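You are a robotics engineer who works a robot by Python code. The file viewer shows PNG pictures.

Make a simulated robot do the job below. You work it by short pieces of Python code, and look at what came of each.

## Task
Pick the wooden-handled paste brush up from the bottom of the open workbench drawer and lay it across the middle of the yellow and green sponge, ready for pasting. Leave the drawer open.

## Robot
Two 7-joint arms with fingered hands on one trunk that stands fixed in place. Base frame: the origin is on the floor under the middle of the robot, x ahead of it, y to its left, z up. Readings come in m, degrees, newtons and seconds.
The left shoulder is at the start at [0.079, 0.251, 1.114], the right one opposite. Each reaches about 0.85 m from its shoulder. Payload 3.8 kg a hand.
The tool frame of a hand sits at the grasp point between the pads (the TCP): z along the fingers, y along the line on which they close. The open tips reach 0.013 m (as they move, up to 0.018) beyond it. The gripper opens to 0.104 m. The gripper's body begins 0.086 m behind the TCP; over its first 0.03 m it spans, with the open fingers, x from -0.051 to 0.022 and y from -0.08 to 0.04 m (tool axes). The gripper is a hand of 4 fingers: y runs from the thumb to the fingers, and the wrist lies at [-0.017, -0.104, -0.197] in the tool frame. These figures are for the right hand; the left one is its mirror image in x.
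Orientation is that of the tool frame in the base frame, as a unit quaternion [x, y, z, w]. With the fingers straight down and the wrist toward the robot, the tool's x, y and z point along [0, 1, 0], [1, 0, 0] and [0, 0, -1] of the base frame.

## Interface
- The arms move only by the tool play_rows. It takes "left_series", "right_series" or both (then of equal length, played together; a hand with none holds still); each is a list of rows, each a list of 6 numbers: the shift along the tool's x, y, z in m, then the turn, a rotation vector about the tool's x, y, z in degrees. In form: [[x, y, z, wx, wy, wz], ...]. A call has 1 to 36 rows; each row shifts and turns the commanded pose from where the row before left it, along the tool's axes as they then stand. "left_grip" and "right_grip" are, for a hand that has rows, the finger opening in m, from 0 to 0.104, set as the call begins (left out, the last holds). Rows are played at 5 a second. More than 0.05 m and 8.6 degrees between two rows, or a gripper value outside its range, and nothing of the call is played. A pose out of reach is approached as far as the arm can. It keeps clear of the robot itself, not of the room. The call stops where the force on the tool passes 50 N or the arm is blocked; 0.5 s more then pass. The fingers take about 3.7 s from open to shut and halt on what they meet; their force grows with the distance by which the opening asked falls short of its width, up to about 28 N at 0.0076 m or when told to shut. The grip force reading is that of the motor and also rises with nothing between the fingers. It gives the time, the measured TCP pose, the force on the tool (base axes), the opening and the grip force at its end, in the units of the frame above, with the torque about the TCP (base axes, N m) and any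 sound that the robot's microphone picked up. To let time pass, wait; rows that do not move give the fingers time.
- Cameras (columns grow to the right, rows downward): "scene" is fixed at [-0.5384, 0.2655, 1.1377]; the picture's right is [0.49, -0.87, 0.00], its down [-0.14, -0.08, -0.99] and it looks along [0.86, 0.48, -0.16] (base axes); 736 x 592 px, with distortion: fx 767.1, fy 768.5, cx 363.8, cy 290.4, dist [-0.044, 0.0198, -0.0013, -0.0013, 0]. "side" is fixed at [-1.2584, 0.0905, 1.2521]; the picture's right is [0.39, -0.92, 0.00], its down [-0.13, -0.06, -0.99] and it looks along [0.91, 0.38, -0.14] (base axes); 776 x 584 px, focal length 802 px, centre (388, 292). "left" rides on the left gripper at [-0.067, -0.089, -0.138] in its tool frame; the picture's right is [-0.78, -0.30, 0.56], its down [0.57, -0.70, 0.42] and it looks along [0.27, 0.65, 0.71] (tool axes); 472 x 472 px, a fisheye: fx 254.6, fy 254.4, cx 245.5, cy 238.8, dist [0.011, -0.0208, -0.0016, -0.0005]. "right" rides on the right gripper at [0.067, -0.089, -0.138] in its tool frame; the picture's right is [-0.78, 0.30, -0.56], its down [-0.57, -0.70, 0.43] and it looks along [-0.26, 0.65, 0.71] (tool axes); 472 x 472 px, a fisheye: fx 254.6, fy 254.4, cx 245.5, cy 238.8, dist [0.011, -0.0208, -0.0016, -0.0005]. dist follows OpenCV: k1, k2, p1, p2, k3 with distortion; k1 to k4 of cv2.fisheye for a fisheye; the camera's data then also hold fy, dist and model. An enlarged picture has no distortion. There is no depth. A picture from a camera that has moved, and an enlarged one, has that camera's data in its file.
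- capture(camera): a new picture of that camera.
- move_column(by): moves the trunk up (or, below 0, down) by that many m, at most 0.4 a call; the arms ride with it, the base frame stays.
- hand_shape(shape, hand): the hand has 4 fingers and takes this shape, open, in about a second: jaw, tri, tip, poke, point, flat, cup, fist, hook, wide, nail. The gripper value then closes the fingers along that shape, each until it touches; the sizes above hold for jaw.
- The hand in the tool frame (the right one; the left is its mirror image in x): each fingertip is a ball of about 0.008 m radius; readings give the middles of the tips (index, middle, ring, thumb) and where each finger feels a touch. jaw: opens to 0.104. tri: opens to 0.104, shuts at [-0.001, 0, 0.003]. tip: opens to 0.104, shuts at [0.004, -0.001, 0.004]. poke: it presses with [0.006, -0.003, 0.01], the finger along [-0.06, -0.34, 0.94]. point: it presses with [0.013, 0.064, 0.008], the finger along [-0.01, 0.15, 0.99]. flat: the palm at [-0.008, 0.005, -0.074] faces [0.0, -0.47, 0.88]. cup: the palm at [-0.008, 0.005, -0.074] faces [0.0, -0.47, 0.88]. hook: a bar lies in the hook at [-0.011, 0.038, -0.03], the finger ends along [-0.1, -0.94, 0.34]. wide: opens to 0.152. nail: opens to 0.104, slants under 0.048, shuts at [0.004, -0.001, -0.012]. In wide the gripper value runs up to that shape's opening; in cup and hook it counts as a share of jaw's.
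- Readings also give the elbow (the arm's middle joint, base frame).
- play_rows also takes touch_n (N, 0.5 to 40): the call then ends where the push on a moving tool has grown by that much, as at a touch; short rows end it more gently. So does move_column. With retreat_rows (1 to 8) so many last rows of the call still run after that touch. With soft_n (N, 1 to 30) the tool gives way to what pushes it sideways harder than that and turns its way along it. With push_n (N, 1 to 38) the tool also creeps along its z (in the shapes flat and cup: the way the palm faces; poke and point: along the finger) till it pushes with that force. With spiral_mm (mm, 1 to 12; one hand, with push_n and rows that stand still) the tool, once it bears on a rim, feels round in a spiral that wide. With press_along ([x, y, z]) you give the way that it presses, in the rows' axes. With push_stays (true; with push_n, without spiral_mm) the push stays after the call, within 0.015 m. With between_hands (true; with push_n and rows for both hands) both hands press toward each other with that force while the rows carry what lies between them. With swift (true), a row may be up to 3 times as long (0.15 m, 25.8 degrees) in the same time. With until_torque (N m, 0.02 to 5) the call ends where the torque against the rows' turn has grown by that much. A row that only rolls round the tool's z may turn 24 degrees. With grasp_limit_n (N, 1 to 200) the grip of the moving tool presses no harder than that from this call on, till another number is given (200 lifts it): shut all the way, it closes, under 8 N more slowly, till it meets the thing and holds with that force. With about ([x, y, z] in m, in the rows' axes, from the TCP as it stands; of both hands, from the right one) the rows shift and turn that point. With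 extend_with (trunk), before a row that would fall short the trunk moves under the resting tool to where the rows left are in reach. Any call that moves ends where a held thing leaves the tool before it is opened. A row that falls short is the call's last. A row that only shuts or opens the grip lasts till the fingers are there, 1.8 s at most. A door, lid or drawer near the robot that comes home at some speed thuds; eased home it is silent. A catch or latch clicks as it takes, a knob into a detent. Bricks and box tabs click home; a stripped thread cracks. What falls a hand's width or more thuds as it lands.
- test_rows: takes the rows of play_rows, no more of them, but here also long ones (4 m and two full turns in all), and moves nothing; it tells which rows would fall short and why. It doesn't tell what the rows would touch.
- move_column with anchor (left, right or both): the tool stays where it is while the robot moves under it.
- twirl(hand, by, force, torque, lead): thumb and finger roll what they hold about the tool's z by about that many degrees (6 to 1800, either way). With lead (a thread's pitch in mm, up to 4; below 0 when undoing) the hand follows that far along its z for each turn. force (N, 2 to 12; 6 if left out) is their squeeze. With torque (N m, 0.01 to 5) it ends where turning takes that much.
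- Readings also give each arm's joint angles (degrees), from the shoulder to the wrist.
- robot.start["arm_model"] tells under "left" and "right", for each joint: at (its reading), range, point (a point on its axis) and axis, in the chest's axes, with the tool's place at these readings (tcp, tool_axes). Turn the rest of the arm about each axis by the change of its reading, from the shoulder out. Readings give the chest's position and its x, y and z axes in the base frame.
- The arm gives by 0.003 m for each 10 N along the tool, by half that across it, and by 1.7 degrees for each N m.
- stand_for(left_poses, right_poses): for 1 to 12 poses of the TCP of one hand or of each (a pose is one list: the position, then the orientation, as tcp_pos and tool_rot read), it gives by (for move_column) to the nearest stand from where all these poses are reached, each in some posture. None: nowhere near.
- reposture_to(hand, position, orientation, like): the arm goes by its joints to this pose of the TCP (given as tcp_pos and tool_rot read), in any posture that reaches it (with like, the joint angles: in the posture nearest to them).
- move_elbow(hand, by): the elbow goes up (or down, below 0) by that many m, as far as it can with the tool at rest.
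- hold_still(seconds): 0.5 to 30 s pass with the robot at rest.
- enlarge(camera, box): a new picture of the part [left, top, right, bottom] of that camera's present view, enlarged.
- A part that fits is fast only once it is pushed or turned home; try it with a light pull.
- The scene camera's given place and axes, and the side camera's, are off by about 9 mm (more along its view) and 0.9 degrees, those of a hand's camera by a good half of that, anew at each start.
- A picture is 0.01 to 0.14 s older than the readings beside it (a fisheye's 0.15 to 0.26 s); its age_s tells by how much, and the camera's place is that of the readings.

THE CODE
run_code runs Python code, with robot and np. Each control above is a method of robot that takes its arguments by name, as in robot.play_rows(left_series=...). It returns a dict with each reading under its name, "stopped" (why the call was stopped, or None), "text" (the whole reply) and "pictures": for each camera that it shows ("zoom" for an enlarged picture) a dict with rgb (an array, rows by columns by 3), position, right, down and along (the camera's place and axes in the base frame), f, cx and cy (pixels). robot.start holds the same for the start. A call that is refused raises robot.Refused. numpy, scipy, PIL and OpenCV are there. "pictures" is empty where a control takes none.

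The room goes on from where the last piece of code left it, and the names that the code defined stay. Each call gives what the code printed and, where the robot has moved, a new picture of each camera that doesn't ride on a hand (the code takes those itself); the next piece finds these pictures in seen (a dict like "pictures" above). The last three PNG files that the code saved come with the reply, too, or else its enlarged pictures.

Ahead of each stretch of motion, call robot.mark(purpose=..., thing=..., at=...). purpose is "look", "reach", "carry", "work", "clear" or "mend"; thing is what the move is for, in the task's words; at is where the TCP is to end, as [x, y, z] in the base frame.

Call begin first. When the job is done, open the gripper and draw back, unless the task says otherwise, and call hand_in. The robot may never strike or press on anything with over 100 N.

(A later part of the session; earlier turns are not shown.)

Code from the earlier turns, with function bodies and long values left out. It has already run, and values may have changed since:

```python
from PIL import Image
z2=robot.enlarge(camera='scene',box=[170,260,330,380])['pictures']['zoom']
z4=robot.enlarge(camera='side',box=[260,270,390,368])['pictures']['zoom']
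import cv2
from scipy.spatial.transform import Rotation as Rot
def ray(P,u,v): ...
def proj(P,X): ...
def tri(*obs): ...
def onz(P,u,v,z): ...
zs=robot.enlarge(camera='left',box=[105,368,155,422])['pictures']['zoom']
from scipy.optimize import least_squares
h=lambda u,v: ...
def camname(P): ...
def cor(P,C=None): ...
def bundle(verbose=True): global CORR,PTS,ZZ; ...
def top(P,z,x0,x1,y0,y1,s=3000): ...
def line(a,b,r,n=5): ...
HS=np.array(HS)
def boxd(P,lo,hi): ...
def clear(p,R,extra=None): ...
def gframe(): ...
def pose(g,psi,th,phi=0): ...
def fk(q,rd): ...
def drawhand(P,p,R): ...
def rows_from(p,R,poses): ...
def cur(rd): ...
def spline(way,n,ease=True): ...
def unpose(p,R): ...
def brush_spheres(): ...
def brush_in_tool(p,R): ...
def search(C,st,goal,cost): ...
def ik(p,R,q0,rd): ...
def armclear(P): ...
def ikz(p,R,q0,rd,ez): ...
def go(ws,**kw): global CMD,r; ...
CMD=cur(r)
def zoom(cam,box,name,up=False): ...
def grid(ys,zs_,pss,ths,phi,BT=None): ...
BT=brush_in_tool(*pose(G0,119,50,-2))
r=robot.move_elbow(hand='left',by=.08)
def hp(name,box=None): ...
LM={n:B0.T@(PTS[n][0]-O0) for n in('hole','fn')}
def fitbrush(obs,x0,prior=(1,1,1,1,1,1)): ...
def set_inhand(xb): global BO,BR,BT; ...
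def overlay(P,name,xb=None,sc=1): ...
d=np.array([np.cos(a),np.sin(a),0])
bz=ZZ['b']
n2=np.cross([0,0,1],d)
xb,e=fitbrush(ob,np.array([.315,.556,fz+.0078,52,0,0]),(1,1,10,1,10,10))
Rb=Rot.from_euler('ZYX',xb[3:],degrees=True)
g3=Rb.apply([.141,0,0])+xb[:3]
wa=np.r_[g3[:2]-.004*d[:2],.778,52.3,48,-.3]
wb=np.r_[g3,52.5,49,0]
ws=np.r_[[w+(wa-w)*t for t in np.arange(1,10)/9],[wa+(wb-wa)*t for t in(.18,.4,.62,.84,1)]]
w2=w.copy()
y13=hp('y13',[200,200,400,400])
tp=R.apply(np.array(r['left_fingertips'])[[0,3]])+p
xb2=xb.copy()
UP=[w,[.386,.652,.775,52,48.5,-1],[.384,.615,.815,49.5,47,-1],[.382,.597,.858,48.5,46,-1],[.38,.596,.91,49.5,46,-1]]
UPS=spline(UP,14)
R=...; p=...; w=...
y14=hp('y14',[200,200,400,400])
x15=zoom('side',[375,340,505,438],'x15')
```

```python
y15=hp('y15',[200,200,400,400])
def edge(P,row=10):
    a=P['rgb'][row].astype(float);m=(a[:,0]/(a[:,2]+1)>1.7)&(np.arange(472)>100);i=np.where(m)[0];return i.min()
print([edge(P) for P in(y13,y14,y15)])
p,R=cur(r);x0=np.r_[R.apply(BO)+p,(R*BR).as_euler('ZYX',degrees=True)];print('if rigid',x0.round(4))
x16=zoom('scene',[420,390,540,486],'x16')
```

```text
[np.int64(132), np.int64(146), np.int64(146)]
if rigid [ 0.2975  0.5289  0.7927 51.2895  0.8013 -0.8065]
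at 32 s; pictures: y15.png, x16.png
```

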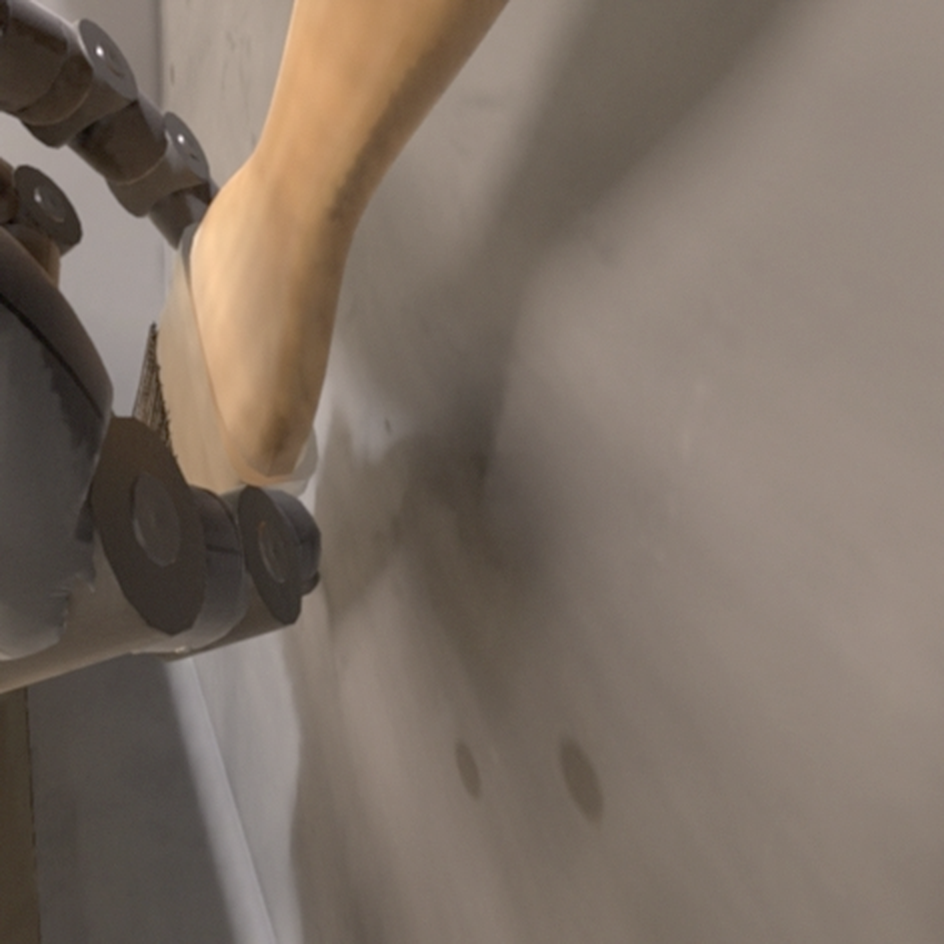

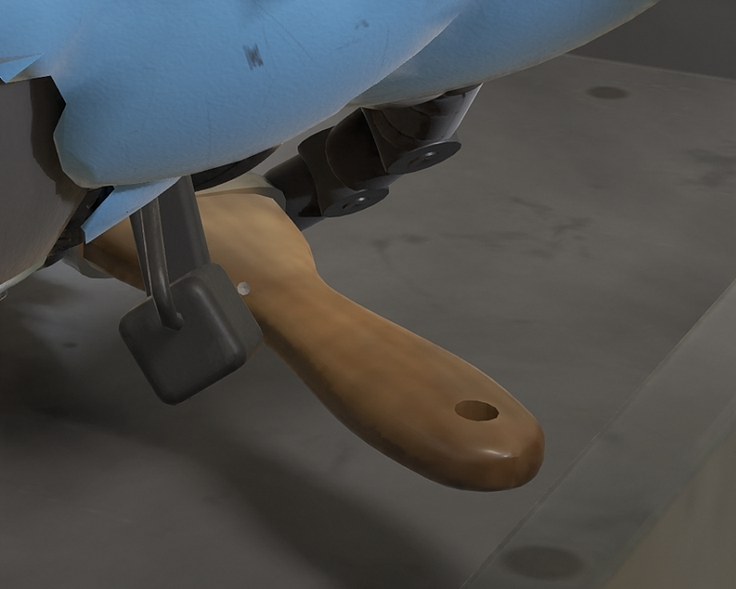

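```python
def inhand_from(obs,x0):
    # pinch point stays fixed; fit the turn about it
    p,R=cur(r);g=R.apply(np.array(r['left_fingertips'])[[0,3]].mean(0))+p
    def f(x):
        Rb=Rot.from_euler('ZYX',x[3:],degrees=True);e=[]
        for n,P,u,v in obs:
            o,d=ray(cor(P),u,v);e+=list(np.cross(Rb.apply(LM[n])+x[:3]-o,d)/.001)
        return np.r_[e,(Rb.apply([.1405,0,-.001])+x[:3]-g)/.002,(x[3:]-x0[3:])/[5,20,3]]
    s=least_squares(f,x0);return s.x,np.abs(s.fun[:-3]).max()
xb,e=inhand_from([('hole',x16,477,410),('hole',x15,618,349),('fn',y15,*h(243,482)),('ff',y15,*h(184,229)),('bf',y15,*h(157,332))],x0);print(xb.round(4),e)
set_inhand(xb)
w=unpose(*CMD)
UP=[w,[.384,.615,.817,49.5,45,-1],[.382,.598,.86,48.5,42.5,-1],[.38,.597,.915,49.5,42.5,-1],[.378,.615,.965,54,44,-1]]
UPS=spline(UP,12);ok=True
for w in UPS:
    p,R=pose(w[:3],*w[3:]);c=min(clear(p,R,BT).items(),key=lambda a:a[1]);print(w.round(3),min(clear(p,R).values()),c);ok&=c[1]>.014
if ok:
    go(UPS,grasp_limit_n=13)
    y16=hp('y16',[200,200,400,400]);print(edge(y16))
    x17=zoom('side',[400,270,530,368],'x17')
```

```text
[ 0.2967  0.5304  0.786  51.1467 -1.9544 -1.1912] 0.9526551509406872
[ 0.385  0.631  0.797 50.593 47.044 -1.   ] 0.058 ('inner', 0.042)
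[ 0.384  0.622  0.807 49.971 45.938 -1.   ] 0.057 ('inner', 0.034)
[ 0.384  0.614  0.819 49.415 44.808 -1.   ] 0.058 ('inner', 0.026)
[ 0.383  0.605  0.835 48.894 43.539 -1.   ] 0.059 ('inner', 0.019)
[ 0.382  0.599  0.854 48.532 42.586 -1.   ] 0.068 ('front', 0.021)
[ 0.382  0.598  0.873 48.571 42.5   -1.   ] 0.081 ('bench', 0.02)
[ 0.381  0.597  0.893 48.904 42.5   -1.   ] 0.094 ('bench', 0.021)
[ 0.38   0.597  0.912 49.405 42.5   -1.   ] 0.107 ('bench', 0.022)
[ 0.379  0.599  0.929 50.216 42.653 -1.   ] 0.121 ('bench', 0.028)
[ 0.379  0.604  0.944 51.512 43.092 -1.   ] 0.135 ('bench', 0.037)
[ 0.378  0.61   0.956 52.877 43.592 -1.   ] 0.145 ('bench', 0.047)
[ 0.378  0.615  0.965 54.    44.    -1.   ] 0.147 ('bench', 0.055)
t: 34.7
left_tcp_pos: [0.3787, 0.614, 0.9715]
left_tool_rot: [0.795, 0.476, 0.347, -0.141]
left_ft_force: [-0.4, 0.3, -1.8]
left_moment: [-0.01, 0.0, 0.0]
left_width: 0.0428
left_finger_force: 13.5
left_shape: tip
left_fingertips: [[-0.0093, 0.0283, 0.0059], [0.0111, -0.0019, -0.0575], [0.03, -0.0038, -0.0653], [0.0006, -0.0328, 0.0032]]
left_touch: [[-0.0087, 0.0229, 0.0035], -, -, [0.0004, -0.027, 0.003]]
left_joint angles: [-46.5, 51.5, 75.7, 124.3, 73.8, -53.5, -46.7]
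left_elbow: [-0.0646, 0.52, 1.0062]
left joints allow a turn about the tool's z of: [130.0, -360.0]
trunk travel left (down, up): [-0.267, 0.489]
chest position: [0.062, 0.0019, 1.1169]
chest axes: [[0.9871, -0.0003, -0.1599], [0.0, 1.0, -0.0016], [0.1599, 0.0016, 0.9871]]
grip pose [ 0.3763  0.6141  0.9654 53.971  44.0266 -0.9453] stopped None
148
at 35 s; pictures: scene, side, y16.png, x17.png
```

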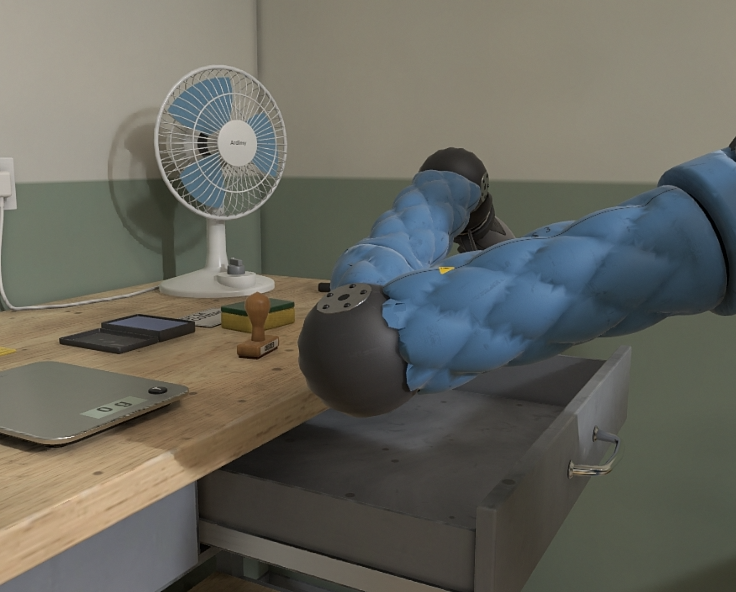

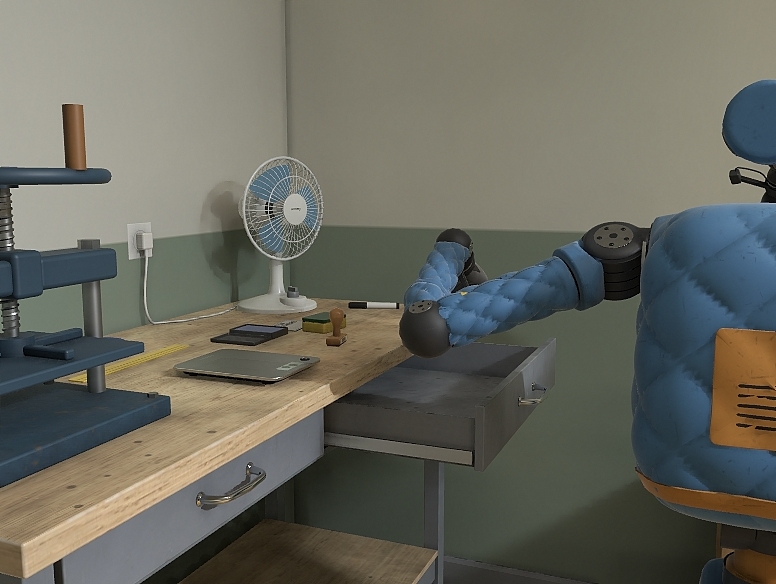

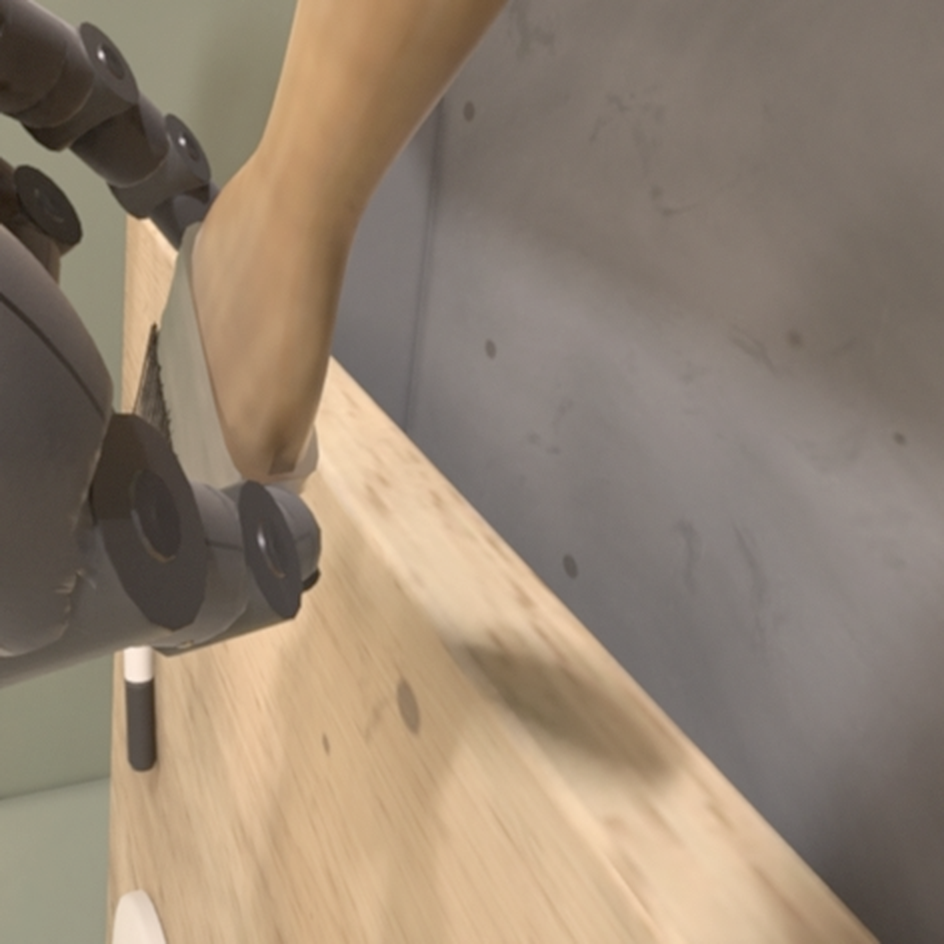

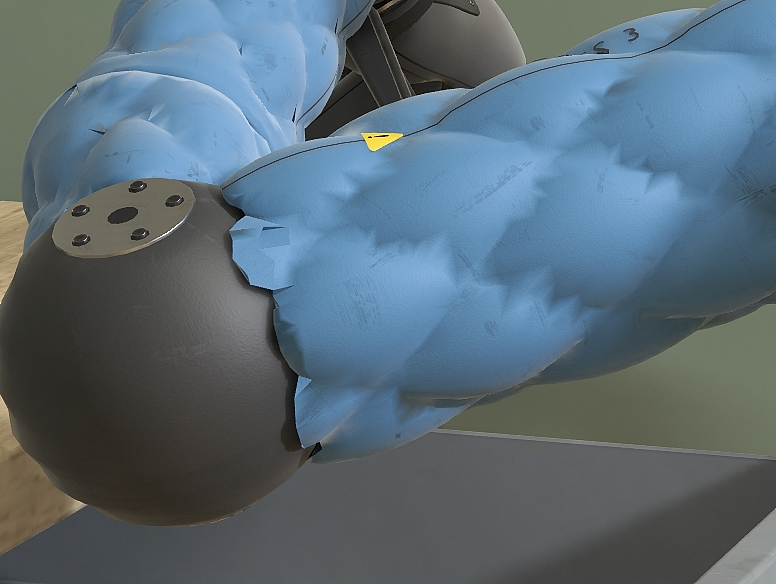

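```python
cs=tri((cor(z2),236,231),(cor(z4),253,286),(cor(zs),*h(380,705)));print('corner',cs, tri((cor(z2),570,209),(cor(z4),511,262),(cor(zs),*h(612,135))))
Image.fromarray(top(zs,.932,.26,.44,.85,1.01,4000)).save('t2.png')
def place(cx,cy,ang,ztop,s=.122):
    Rb=Rot.from_euler('Z',ang,degrees=True);R=Rb*BR.inv()
    o=np.array([cx,cy,ztop+.0082])-Rb.apply([s,0,0]);return o-R.apply(BO),R
PP=place(.3578,.9285,83.3,.932);WP=unpose(*PP);print(WP)
STK=np.array(line((-.067,-.092,-.145),(-.015,-.062,-.125),.008,6)+line((0,-.05,-.09),(0,-.045,0),.016,6))
def stampclear(p,R):
    S=np.r_[HS,STK];W=R.apply(S[:,:3])+p;K=np.array(line((.2282,.8291,.91),(.2282,.8291,.964),.0145,8))
    return round(float((np.linalg.norm(W[:,None]-K[None,:,:3],axis=2)-S[:,3:]-K[:,3]).min()),3)
w=unpose(*CMD)
TR=[w,[.374,.70,.992,63,45.5,-1],[.367,.85,.995,77,46,WP[5]],WP+[0,-.004,.022,0,0,0]]
TRS=spline(TR,14);q=np.array(r['left_joint angles'])
for w in np.r_[TRS,[WP]]:
    p,R=pose(w[:3],*w[3:]);q=ik(p,R,q,r);P=fk(q,r)[2];print(w.round(3),stampclear(p,R),min(clear(p,R,BT).values()),q.round(0),P[3].round(2),min(armclear(P).values()))
print(robot.test_rows(left_series=rows_from(*CMD,[pose(w[:3],*w[3:]) for w in np.r_[TRS,[WP]]]).tolist())['text'])
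```

```text
corner (array([0.3196, 0.9617, 0.9313]), [0.0004, 0.0007, 0.0003]) (array([0.4006, 0.8916, 0.9319]), [0.0003, 0.0002, 0.0002])
[ 0.36067707  0.94520048  0.9390444  83.25483123 46.23677461 -2.33389273]
[ 0.377  0.629  0.971 55.497 44.316 -1.   ] 0.181 0.061 [-46.  53.  76. 122.  73. -53. -47.] [-0.06  0.52  1.01] 0.126
[ 0.377  0.646  0.979 57.433 44.712 -1.   ] 0.167 0.069 [-46.  54.  77. 119.  73. -54. -47.] [-0.06  0.53  1.01] 0.127
[ 0.376  0.668  0.986 59.715 45.123 -1.   ] 0.15 0.078 [-46.  55.  78. 116.  73. -54. -47.] [-0.05  0.53  1.02] 0.129
[ 0.374  0.692  0.991 62.246 45.444 -1.   ] 0.132 0.083 [-46.  56.  79. 112.  72. -54. -47.] [-0.04  0.54  1.02] 0.131
[ 0.373  0.72   0.993 64.969 45.606 -1.065] 0.114 0.085 [-45.  58.  79. 108.  72. -53. -48.] [-0.04  0.54  1.02] 0.134
[ 0.372  0.749  0.994 67.877 45.727 -1.336] 0.096 0.086 [-45.  60.  78. 102.  71. -53. -49.] [-0.03  0.54  1.03] 0.137
[ 0.37   0.779  0.994 70.814 45.82  -1.722] 0.082 0.087 [-45.  62.  78.  96.  70. -52. -50.] [-0.02  0.55  1.04] 0.142
[ 0.369  0.81   0.995 73.604 45.896 -2.09 ] 0.075 0.087 [-45.  65.  78.  90.  70. -51. -51.] [-0.01  0.55  1.04] 0.149
[ 0.368  0.839  0.995 76.088 45.968 -2.311] 0.074 0.084 [-44.  68.  77.  83.  71. -49. -53.] [0.   0.56 1.05] 0.14
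[ 0.366  0.865  0.994 78.171 46.043 -2.334] 0.076 0.083 [-44.  70.  76.  76.  73. -47. -56.] [0.02 0.56 1.06] 0.131
[ 0.365  0.889  0.987 79.928 46.109 -2.334] 0.078 0.079 [-43.  73.  73.  69.  75. -45. -59.] [0.03 0.57 1.07] 0.118
[ 0.363  0.911  0.977 81.359 46.163 -2.334] 0.068 0.071 [-43.  76.  70.  62.  79. -41. -62.] [0.04 0.57 1.07] 0.105
[ 0.362  0.928  0.968 82.466 46.206 -2.334] 0.052 0.062 [-42.  78.  66.  55.  85. -38. -66.] [0.06 0.57 1.08] 0.094
[ 0.361  0.941  0.961 83.255 46.237 -2.334] 0.04 0.054 [-41.  81.  62.  49.  91. -36. -71.] [0.07 0.57 1.09] 0.087
[ 0.361  0.945  0.939 83.255 46.237 -2.334] 0.024 0.032 [-40.  82.  55.  47.  99. -32. -75.] [0.07 0.57 1.09] 0.065
every row is in reach
left fingertips at the last pose, as now bent (base frame): [[0.39, 0.942, 0.939], [0.354, 0.912, 0.994], [0.351, 0.919, 1.013], [0.329, 0.949, 0.942]]
at 35 s; pictures: scene, side, t2.png
```

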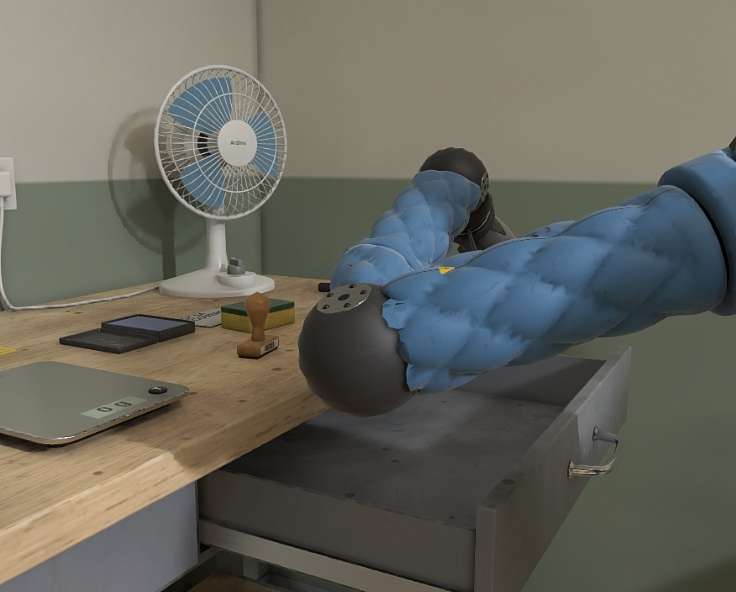

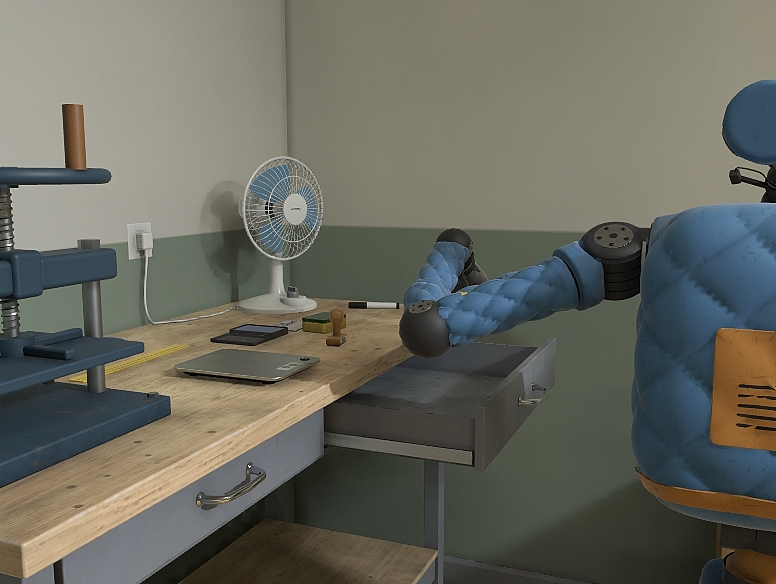

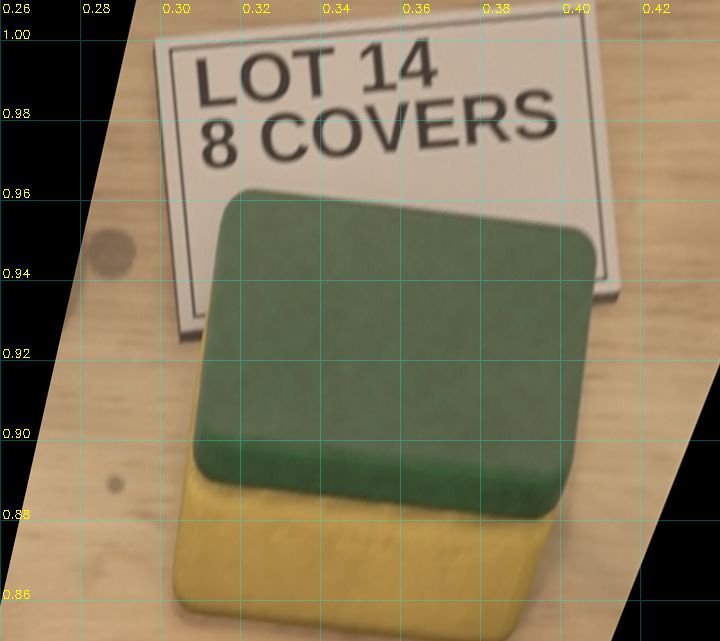

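```python
PP=place(.3595,.9273,83.3,.932,.119);WP=unpose(*PP);print(WP)
w=unpose(*CMD)
TR=[w,[.374,.70,.990,63,45.5,-1],[.368,.85,.992,77,46,WP[5]],WP+[0,-.003,.020,0,0,0]]
robot.mark(purpose='carry',thing='wooden-handled paste brush',at=PP[0].round(3).tolist())
go(spline(TR,14))
y17=hp('y17',[200,200,400,400]);print(edge(y17))
x18=zoom('scene',[180,250,360,370],'x18')
x19=zoom('side',[275,280,395,360],'x19')
print(stampclear(*cur(r)),armclear(fk(r['left_joint angles'],r)[2]))
```

```text
[ 0.36272708  0.94697999  0.9390444  83.25483123 46.23677461 -2.33389273]
t: 38.6
left_tcp_pos: [0.364, 0.945, 0.9671]
left_tool_rot: [0.646, 0.654, 0.308, -0.245]
left_ft_force: [0.0, 0.1, -0.9]
left_moment: [-0.05, 0.01, 0.03]
left_width: 0.0428
left_finger_force: 12.8
left_shape: tip
left_fingertips: [[-0.0093, 0.0283, 0.0059], [0.0111, -0.0019, -0.0575], [0.03, -0.0038, -0.0653], [-0.0006, -0.0336, 0.0027]]
left_touch: [[-0.0084, 0.0227, 0.0046], -, -, [-0.0015, -0.0263, 0.0027]]
left_joint angles: [-38.0, 80.0, 61.6, 50.0, 88.5, -36.9, -70.5]
left_elbow: [0.0676, 0.5715, 1.0839]
left joints allow a turn about the tool's z of: [20.0, -10.0]
trunk travel left (down, up): [-0.267, 0.489]
chest position: [0.0629, 0.0027, 1.116]
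chest axes: [[0.987, -0.0004, -0.1606], [0.0, 1.0, -0.0023], [0.1606, 0.0022, 0.987]]
grip pose [ 0.3618  0.9441  0.961  83.4951 46.3694 -2.3133] stopped None
101
0.039 {'bench': 0.152, 'front': 0.182, 'stamp': 0.087, 'side': 0.196, 'inner': 0.203}
at 39 s; pictures: scene, side, y17.png, x18.png, x19.png
```

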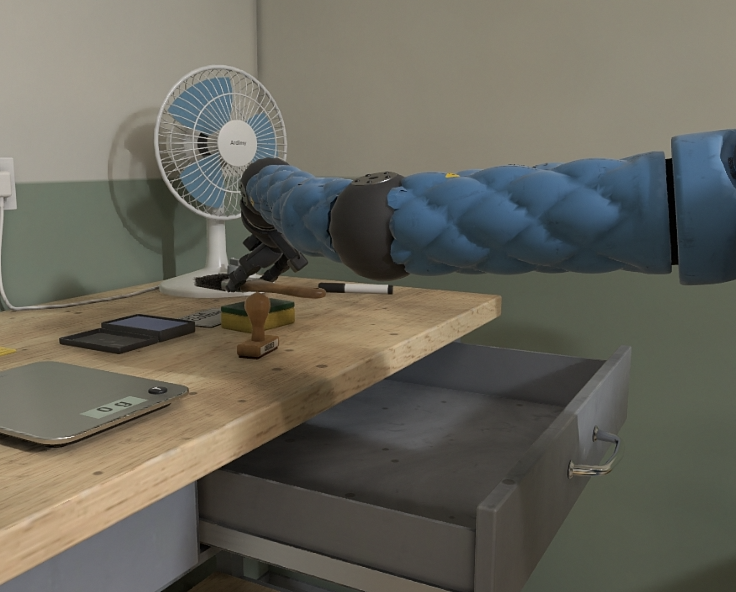

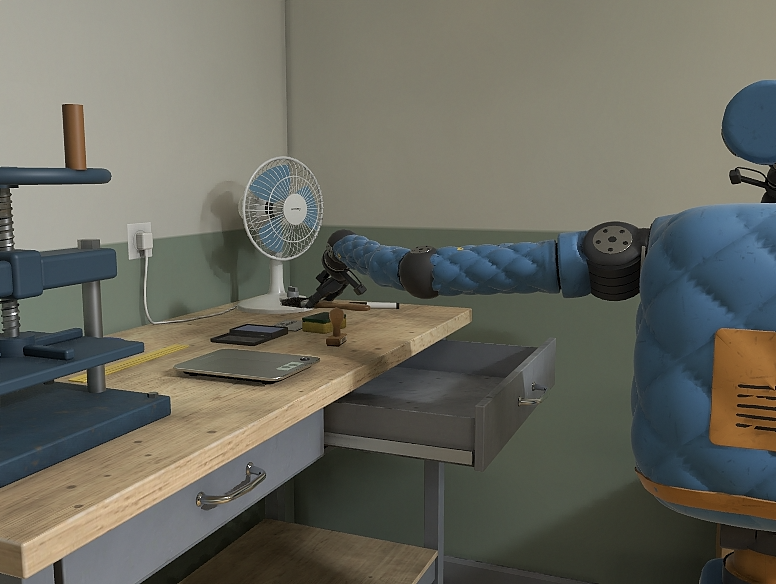

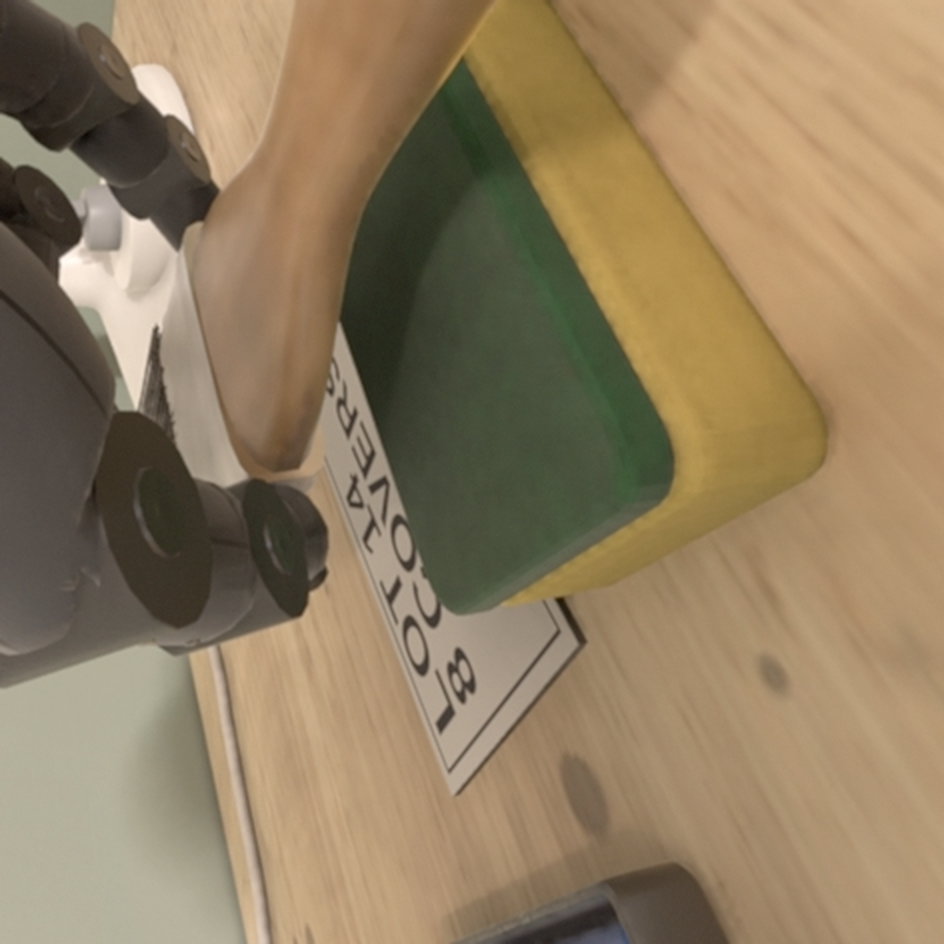

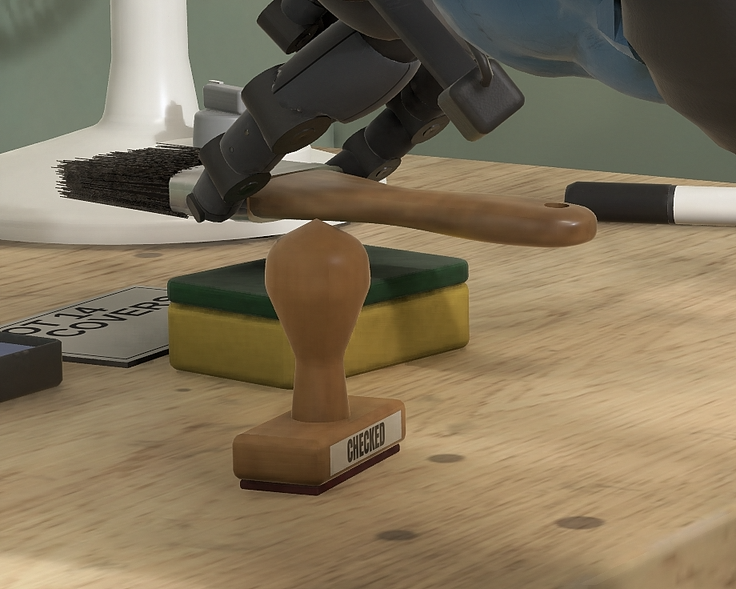

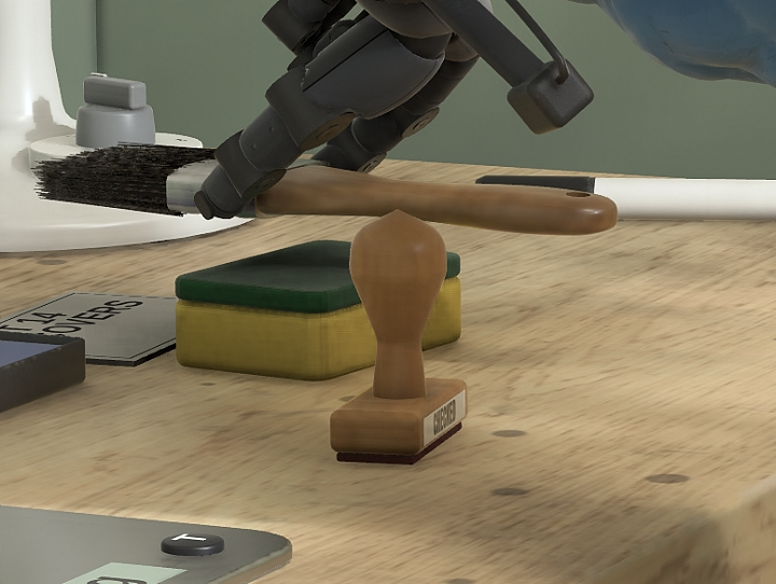

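```python
p,R=cur(r);x0=np.r_[R.apply(BO)+p,(R*BR).as_euler('ZYX',degrees=True)];print('if rigid',x0.round(4))
xb,e=inhand_from([('hole',x18,557,205),('hole',x19,578,194),('bn',x18,170,180),('bn',x19,167,176),('ff',x18,341,169),('ff',y17,*h(186,229)),('bf',y17,*h(160,333))],x0);print(xb.round(4),e)
Rb=Rot.from_euler('ZYX',xb[3:],degrees=True);print('sponge centre in brush frame',Rb.inv().apply(np.array([.3595,.9273,.932])-xb[:3]))
print('k4',onz(cor(y17),*h(773,675),bz),PTS['k4'][0])
Image.fromarray(top(y17,.932,.26,.44,.85,1.01,4000)).save('t2.png')
```

```text
if rigid [ 3.45200e-01  8.06200e-01  9.61800e-01  8.35349e+01 -1.32600e-01
 -2.07000e-02]
[ 3.4810e-01  8.0780e-01  9.5880e-01  8.4663e+01  6.4800e-02 -1.4277e+00] 1.4895517700845295
sponge centre in brush frame [ 0.12006174  0.00038935 -0.02664214]
k4 [0.2934 0.933  0.9001] [0.2947 0.936  0.9002]
at 39 s; pictures: t2.png
```

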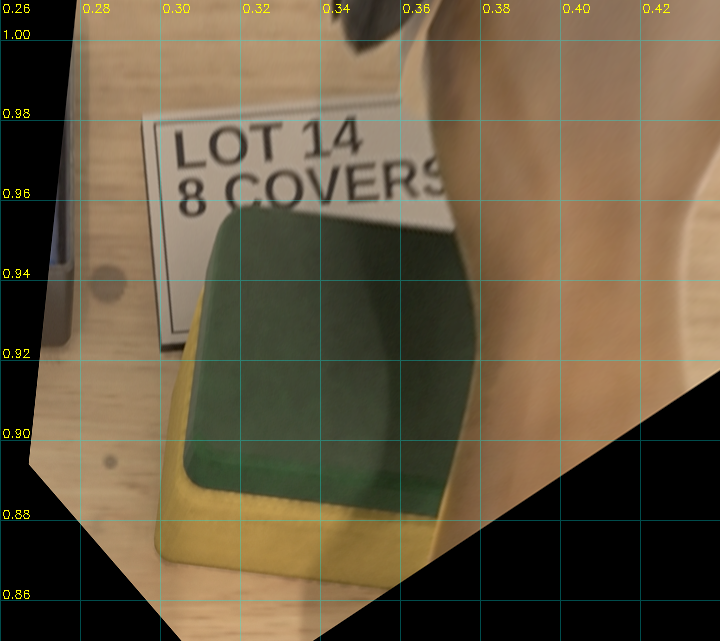

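```python
w=unpose(*CMD)
go([w+np.array([-.0005,.0005,-.0215,0,0,0])*t for t in(.2,.42,.62,.8,.92,1,1,1)],touch_n=3)
y18=hp('y18',[200,200,400,400])
x20=zoom('scene',[180,250,360,370],'x20')
x21=zoom('side',[275,280,395,360],'x21')
```

```text
t: 40.4
left_tcp_pos: [0.3628, 0.9452, 0.9459]
left_tool_rot: [0.646, 0.655, 0.309, -0.243]
left_ft_force: [0.5, 0.1, 1.8]
left_mean force: [0.4, 0.35, 1.62]
left_moment: [0.0, -0.01, 0.04]
left_width: 0.0427
left_finger_force: 13.2
left_shape: tip
left_fingertips: [[-0.0084, 0.0278, 0.0039], [0.0111, -0.0019, -0.0575], [0.03, -0.0038, -0.0653], [0.0028, -0.0332, 0.0031]]
left_touch: [[-0.0096, 0.0228, 0.0035], -, -, [0.0006, -0.0271, 0.003]]
left_joint angles: [-42.3, 80.0, 59.3, 49.8, 94.3, -32.4, -71.8]
left_elbow: [0.0634, 0.5741, 1.0834]
left joints allow a turn about the tool's z of: [20.0, -10.0]
trunk travel left (down, up): [-0.267, 0.489]
chest position: [0.0624, 0.0024, 1.116]
chest axes: [[0.9871, -0.0003, -0.16], [0.0, 1.0, -0.002], [0.16, 0.002, 0.9871]]
grip pose [ 0.3606  0.9443  0.9398 83.4675 46.2903 -2.0507] stopped None
at 40 s; pictures: scene, side, y18.png, x20.png, x21.png
```

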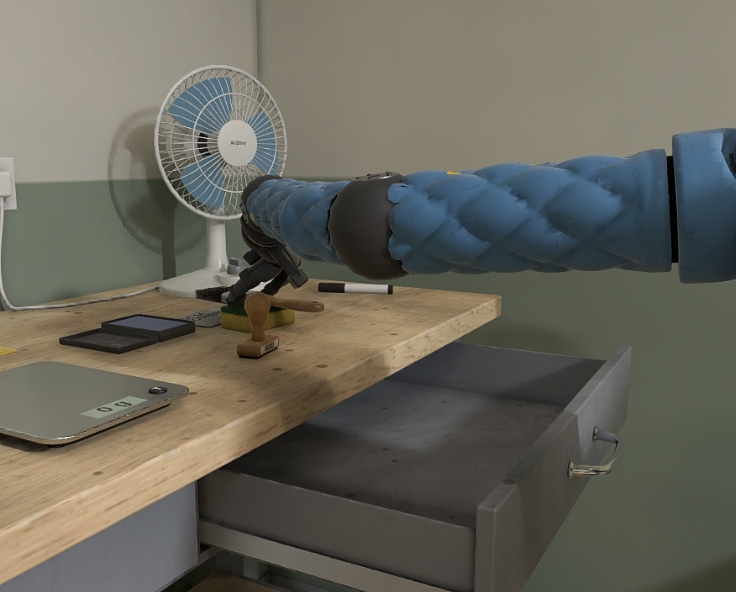

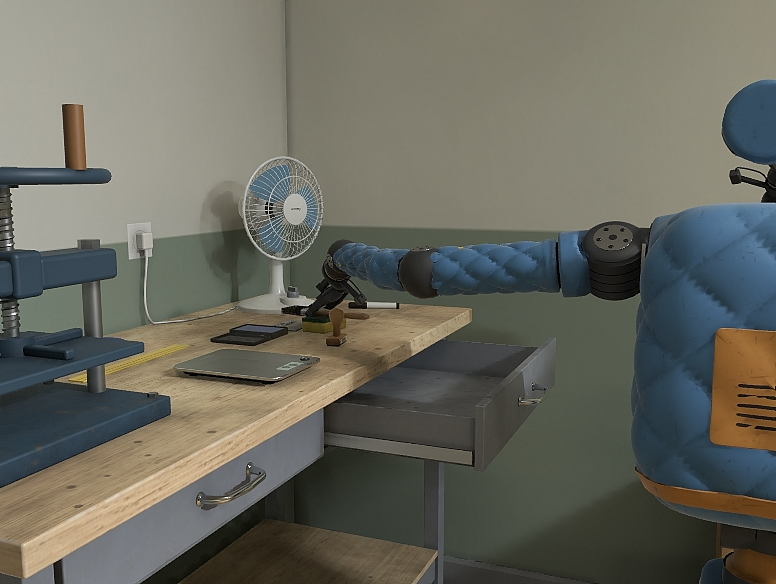

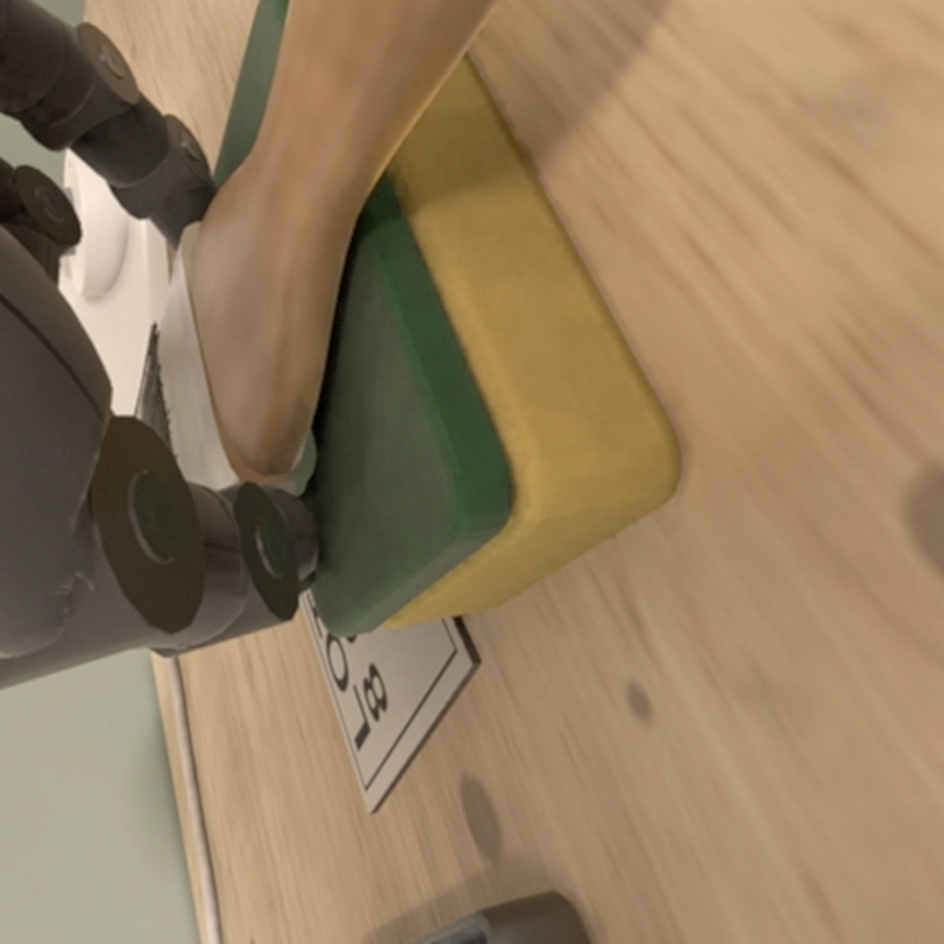

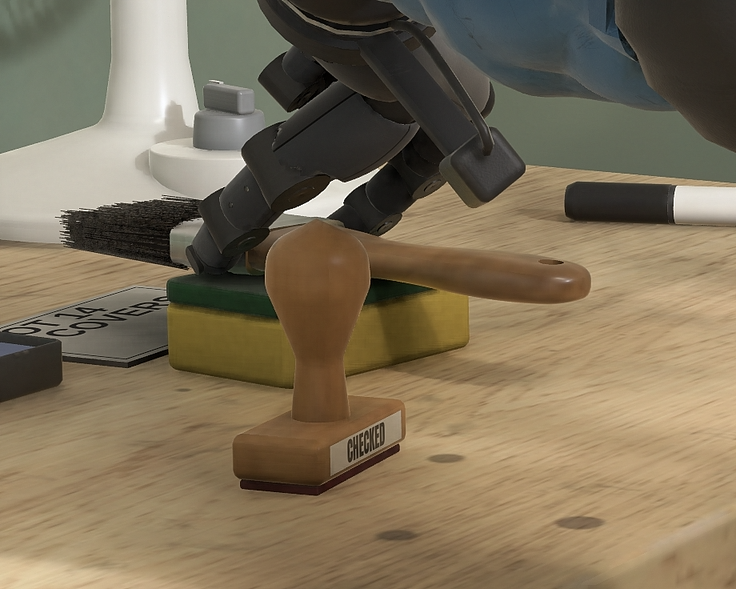

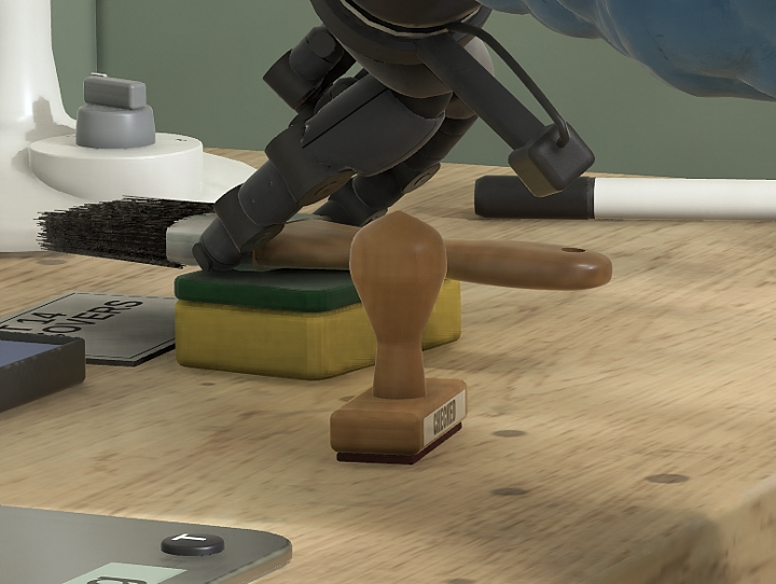

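```python
w=unpose(*CMD);wu=w+[0,0,.0015,0,0,0]
RT=[wu,wu+[0,-.006,.035,0,0,0],[.355,.86,1.035,83,44,-2],[.345,.70,1.06,82,36,-2]]
robot.mark(purpose='clear',thing='wooden-handled paste brush',at=pose(RT[-1][:3],*RT[-1][3:])[0].round(3).tolist())
go(np.r_[[wu]*5,[wu+[0,0,.004,0,0,0]],spline(RT,11)],left_grip=.066)
x22=zoom('scene',[180,250,360,370],'x22')
x23=zoom('side',[275,280,395,360],'x23')
y19=hp('y19')
```

```text
t: 44.8
left_tcp_pos: [0.3464, 0.6993, 1.0677]
left_tool_rot: [0.674, 0.671, 0.245, -0.19]
left_ft_force: [-0.2, -1.3, 0.1]
left_moment: [-0.03, 0.04, -0.04]
left_width: 0.0689
left_finger_force: 0.0
left_shape: tip
left_fingertips: [[-0.0092, 0.0396, 0.0047], [0.0106, -0.0024, -0.0467], [0.0295, -0.0068, -0.0545], [0.0004, -0.0421, 0.0041]]
left_joint angles: [-43.4, 64.8, 90.7, 112.5, 63.5, -80.1, -22.9]
left_elbow: [-0.0094, 0.5546, 1.0503]
left joints allow a turn about the tool's z of: [80.0, -90.0]
trunk travel left (down, up): [-0.267, 0.489]
chest position: [0.0621, 0.002, 1.1163]
chest axes: [[0.9872, -0.0003, -0.1596], [0.0, 1.0, -0.0017], [0.1596, 0.0017, 0.9872]]
grip pose [ 0.344   0.6974  1.0618 82.0851 36.1206 -2.0793] stopped None
at 45 s; pictures: scene, side, x22.png, x23.png, y19.png
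```

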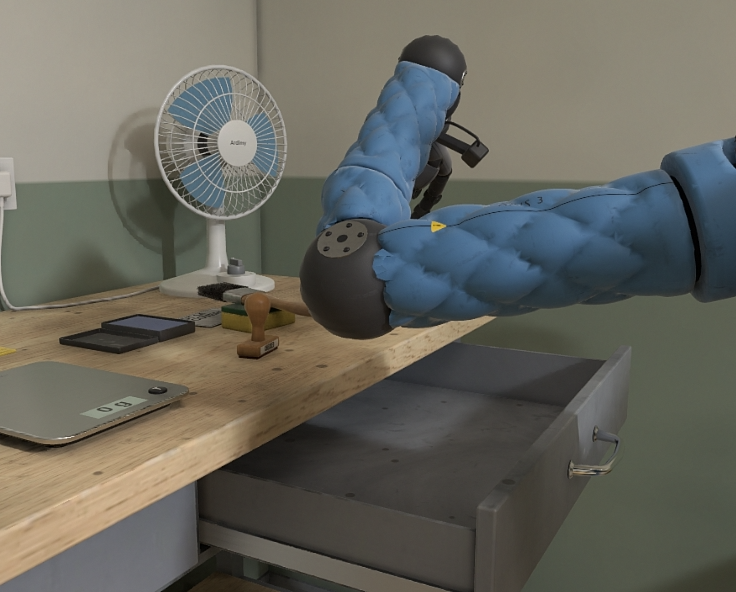

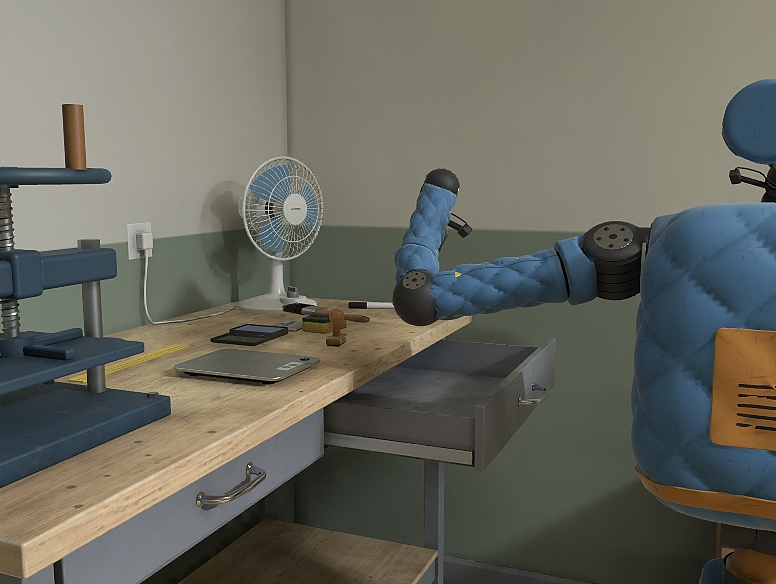

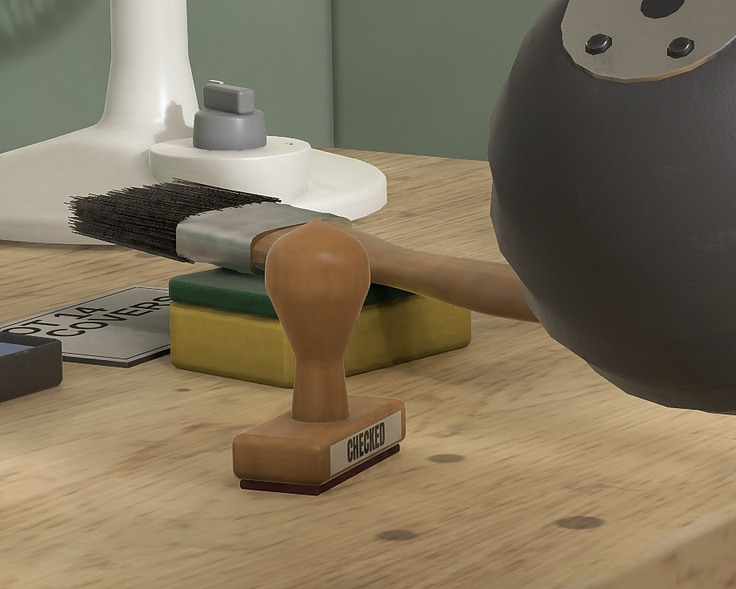

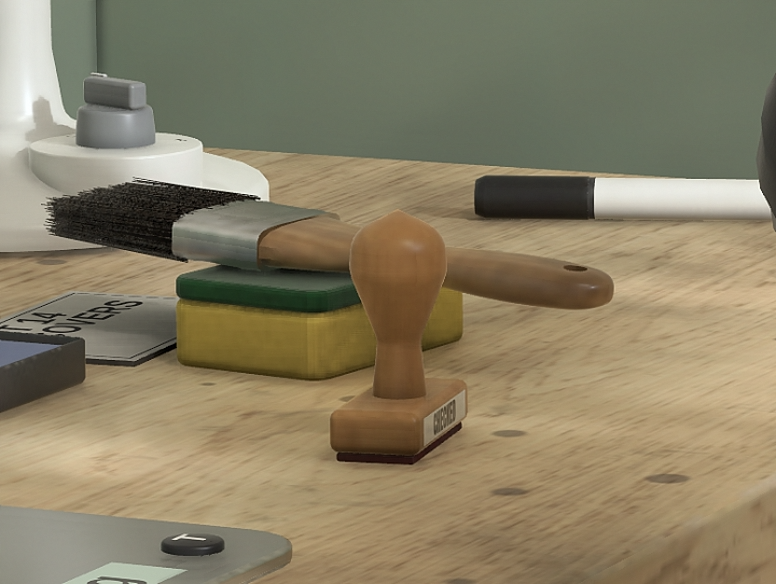

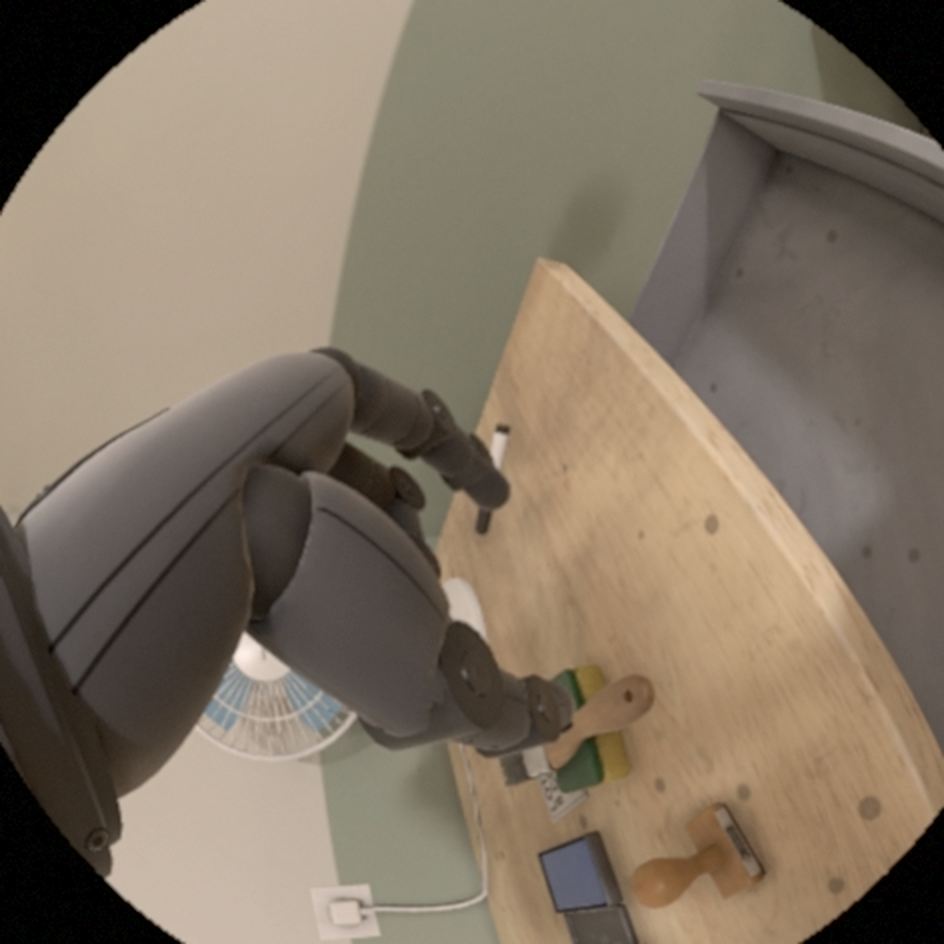

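```python
y20=hp('y20',[235,315,340,420])
x24=zoom('side',[275,280,395,360],'x24')
print('change since last picture',np.abs(cv2.GaussianBlur(x24['rgb'],(7,7),0).astype(int)-cv2.GaussianBlur(x23['rgb'],(7,7),0)).max())
xb,e=fitbrush([('hole',x23,575,267),('hole',y19,*h(628,695)),('fn',x22,250,243),('bn',x22,177,226),('fn',x23,258,238),('bn',x23,172,224),('ff',x23,338,215),('ff',x22,351,220)],np.array([.348,.808,.932,84,-4,0]));print(xb.round(4),e)
Rb=Rot.from_euler('ZYX',xb[3:],degrees=True);print('sponge centre in brush frame',Rb.inv().apply(np.array([.3595,.9268,.932])-xb[:3]))
```

```text
change since last picture 2
[ 0.3439  0.8081  0.9333 82.1931 -2.5808 -1.4772] 1.1565834138762554
sponge centre in brush frame [ 0.11952556  0.00086417 -0.00669276]
at 45 s; pictures: y20.png, x24.png
```

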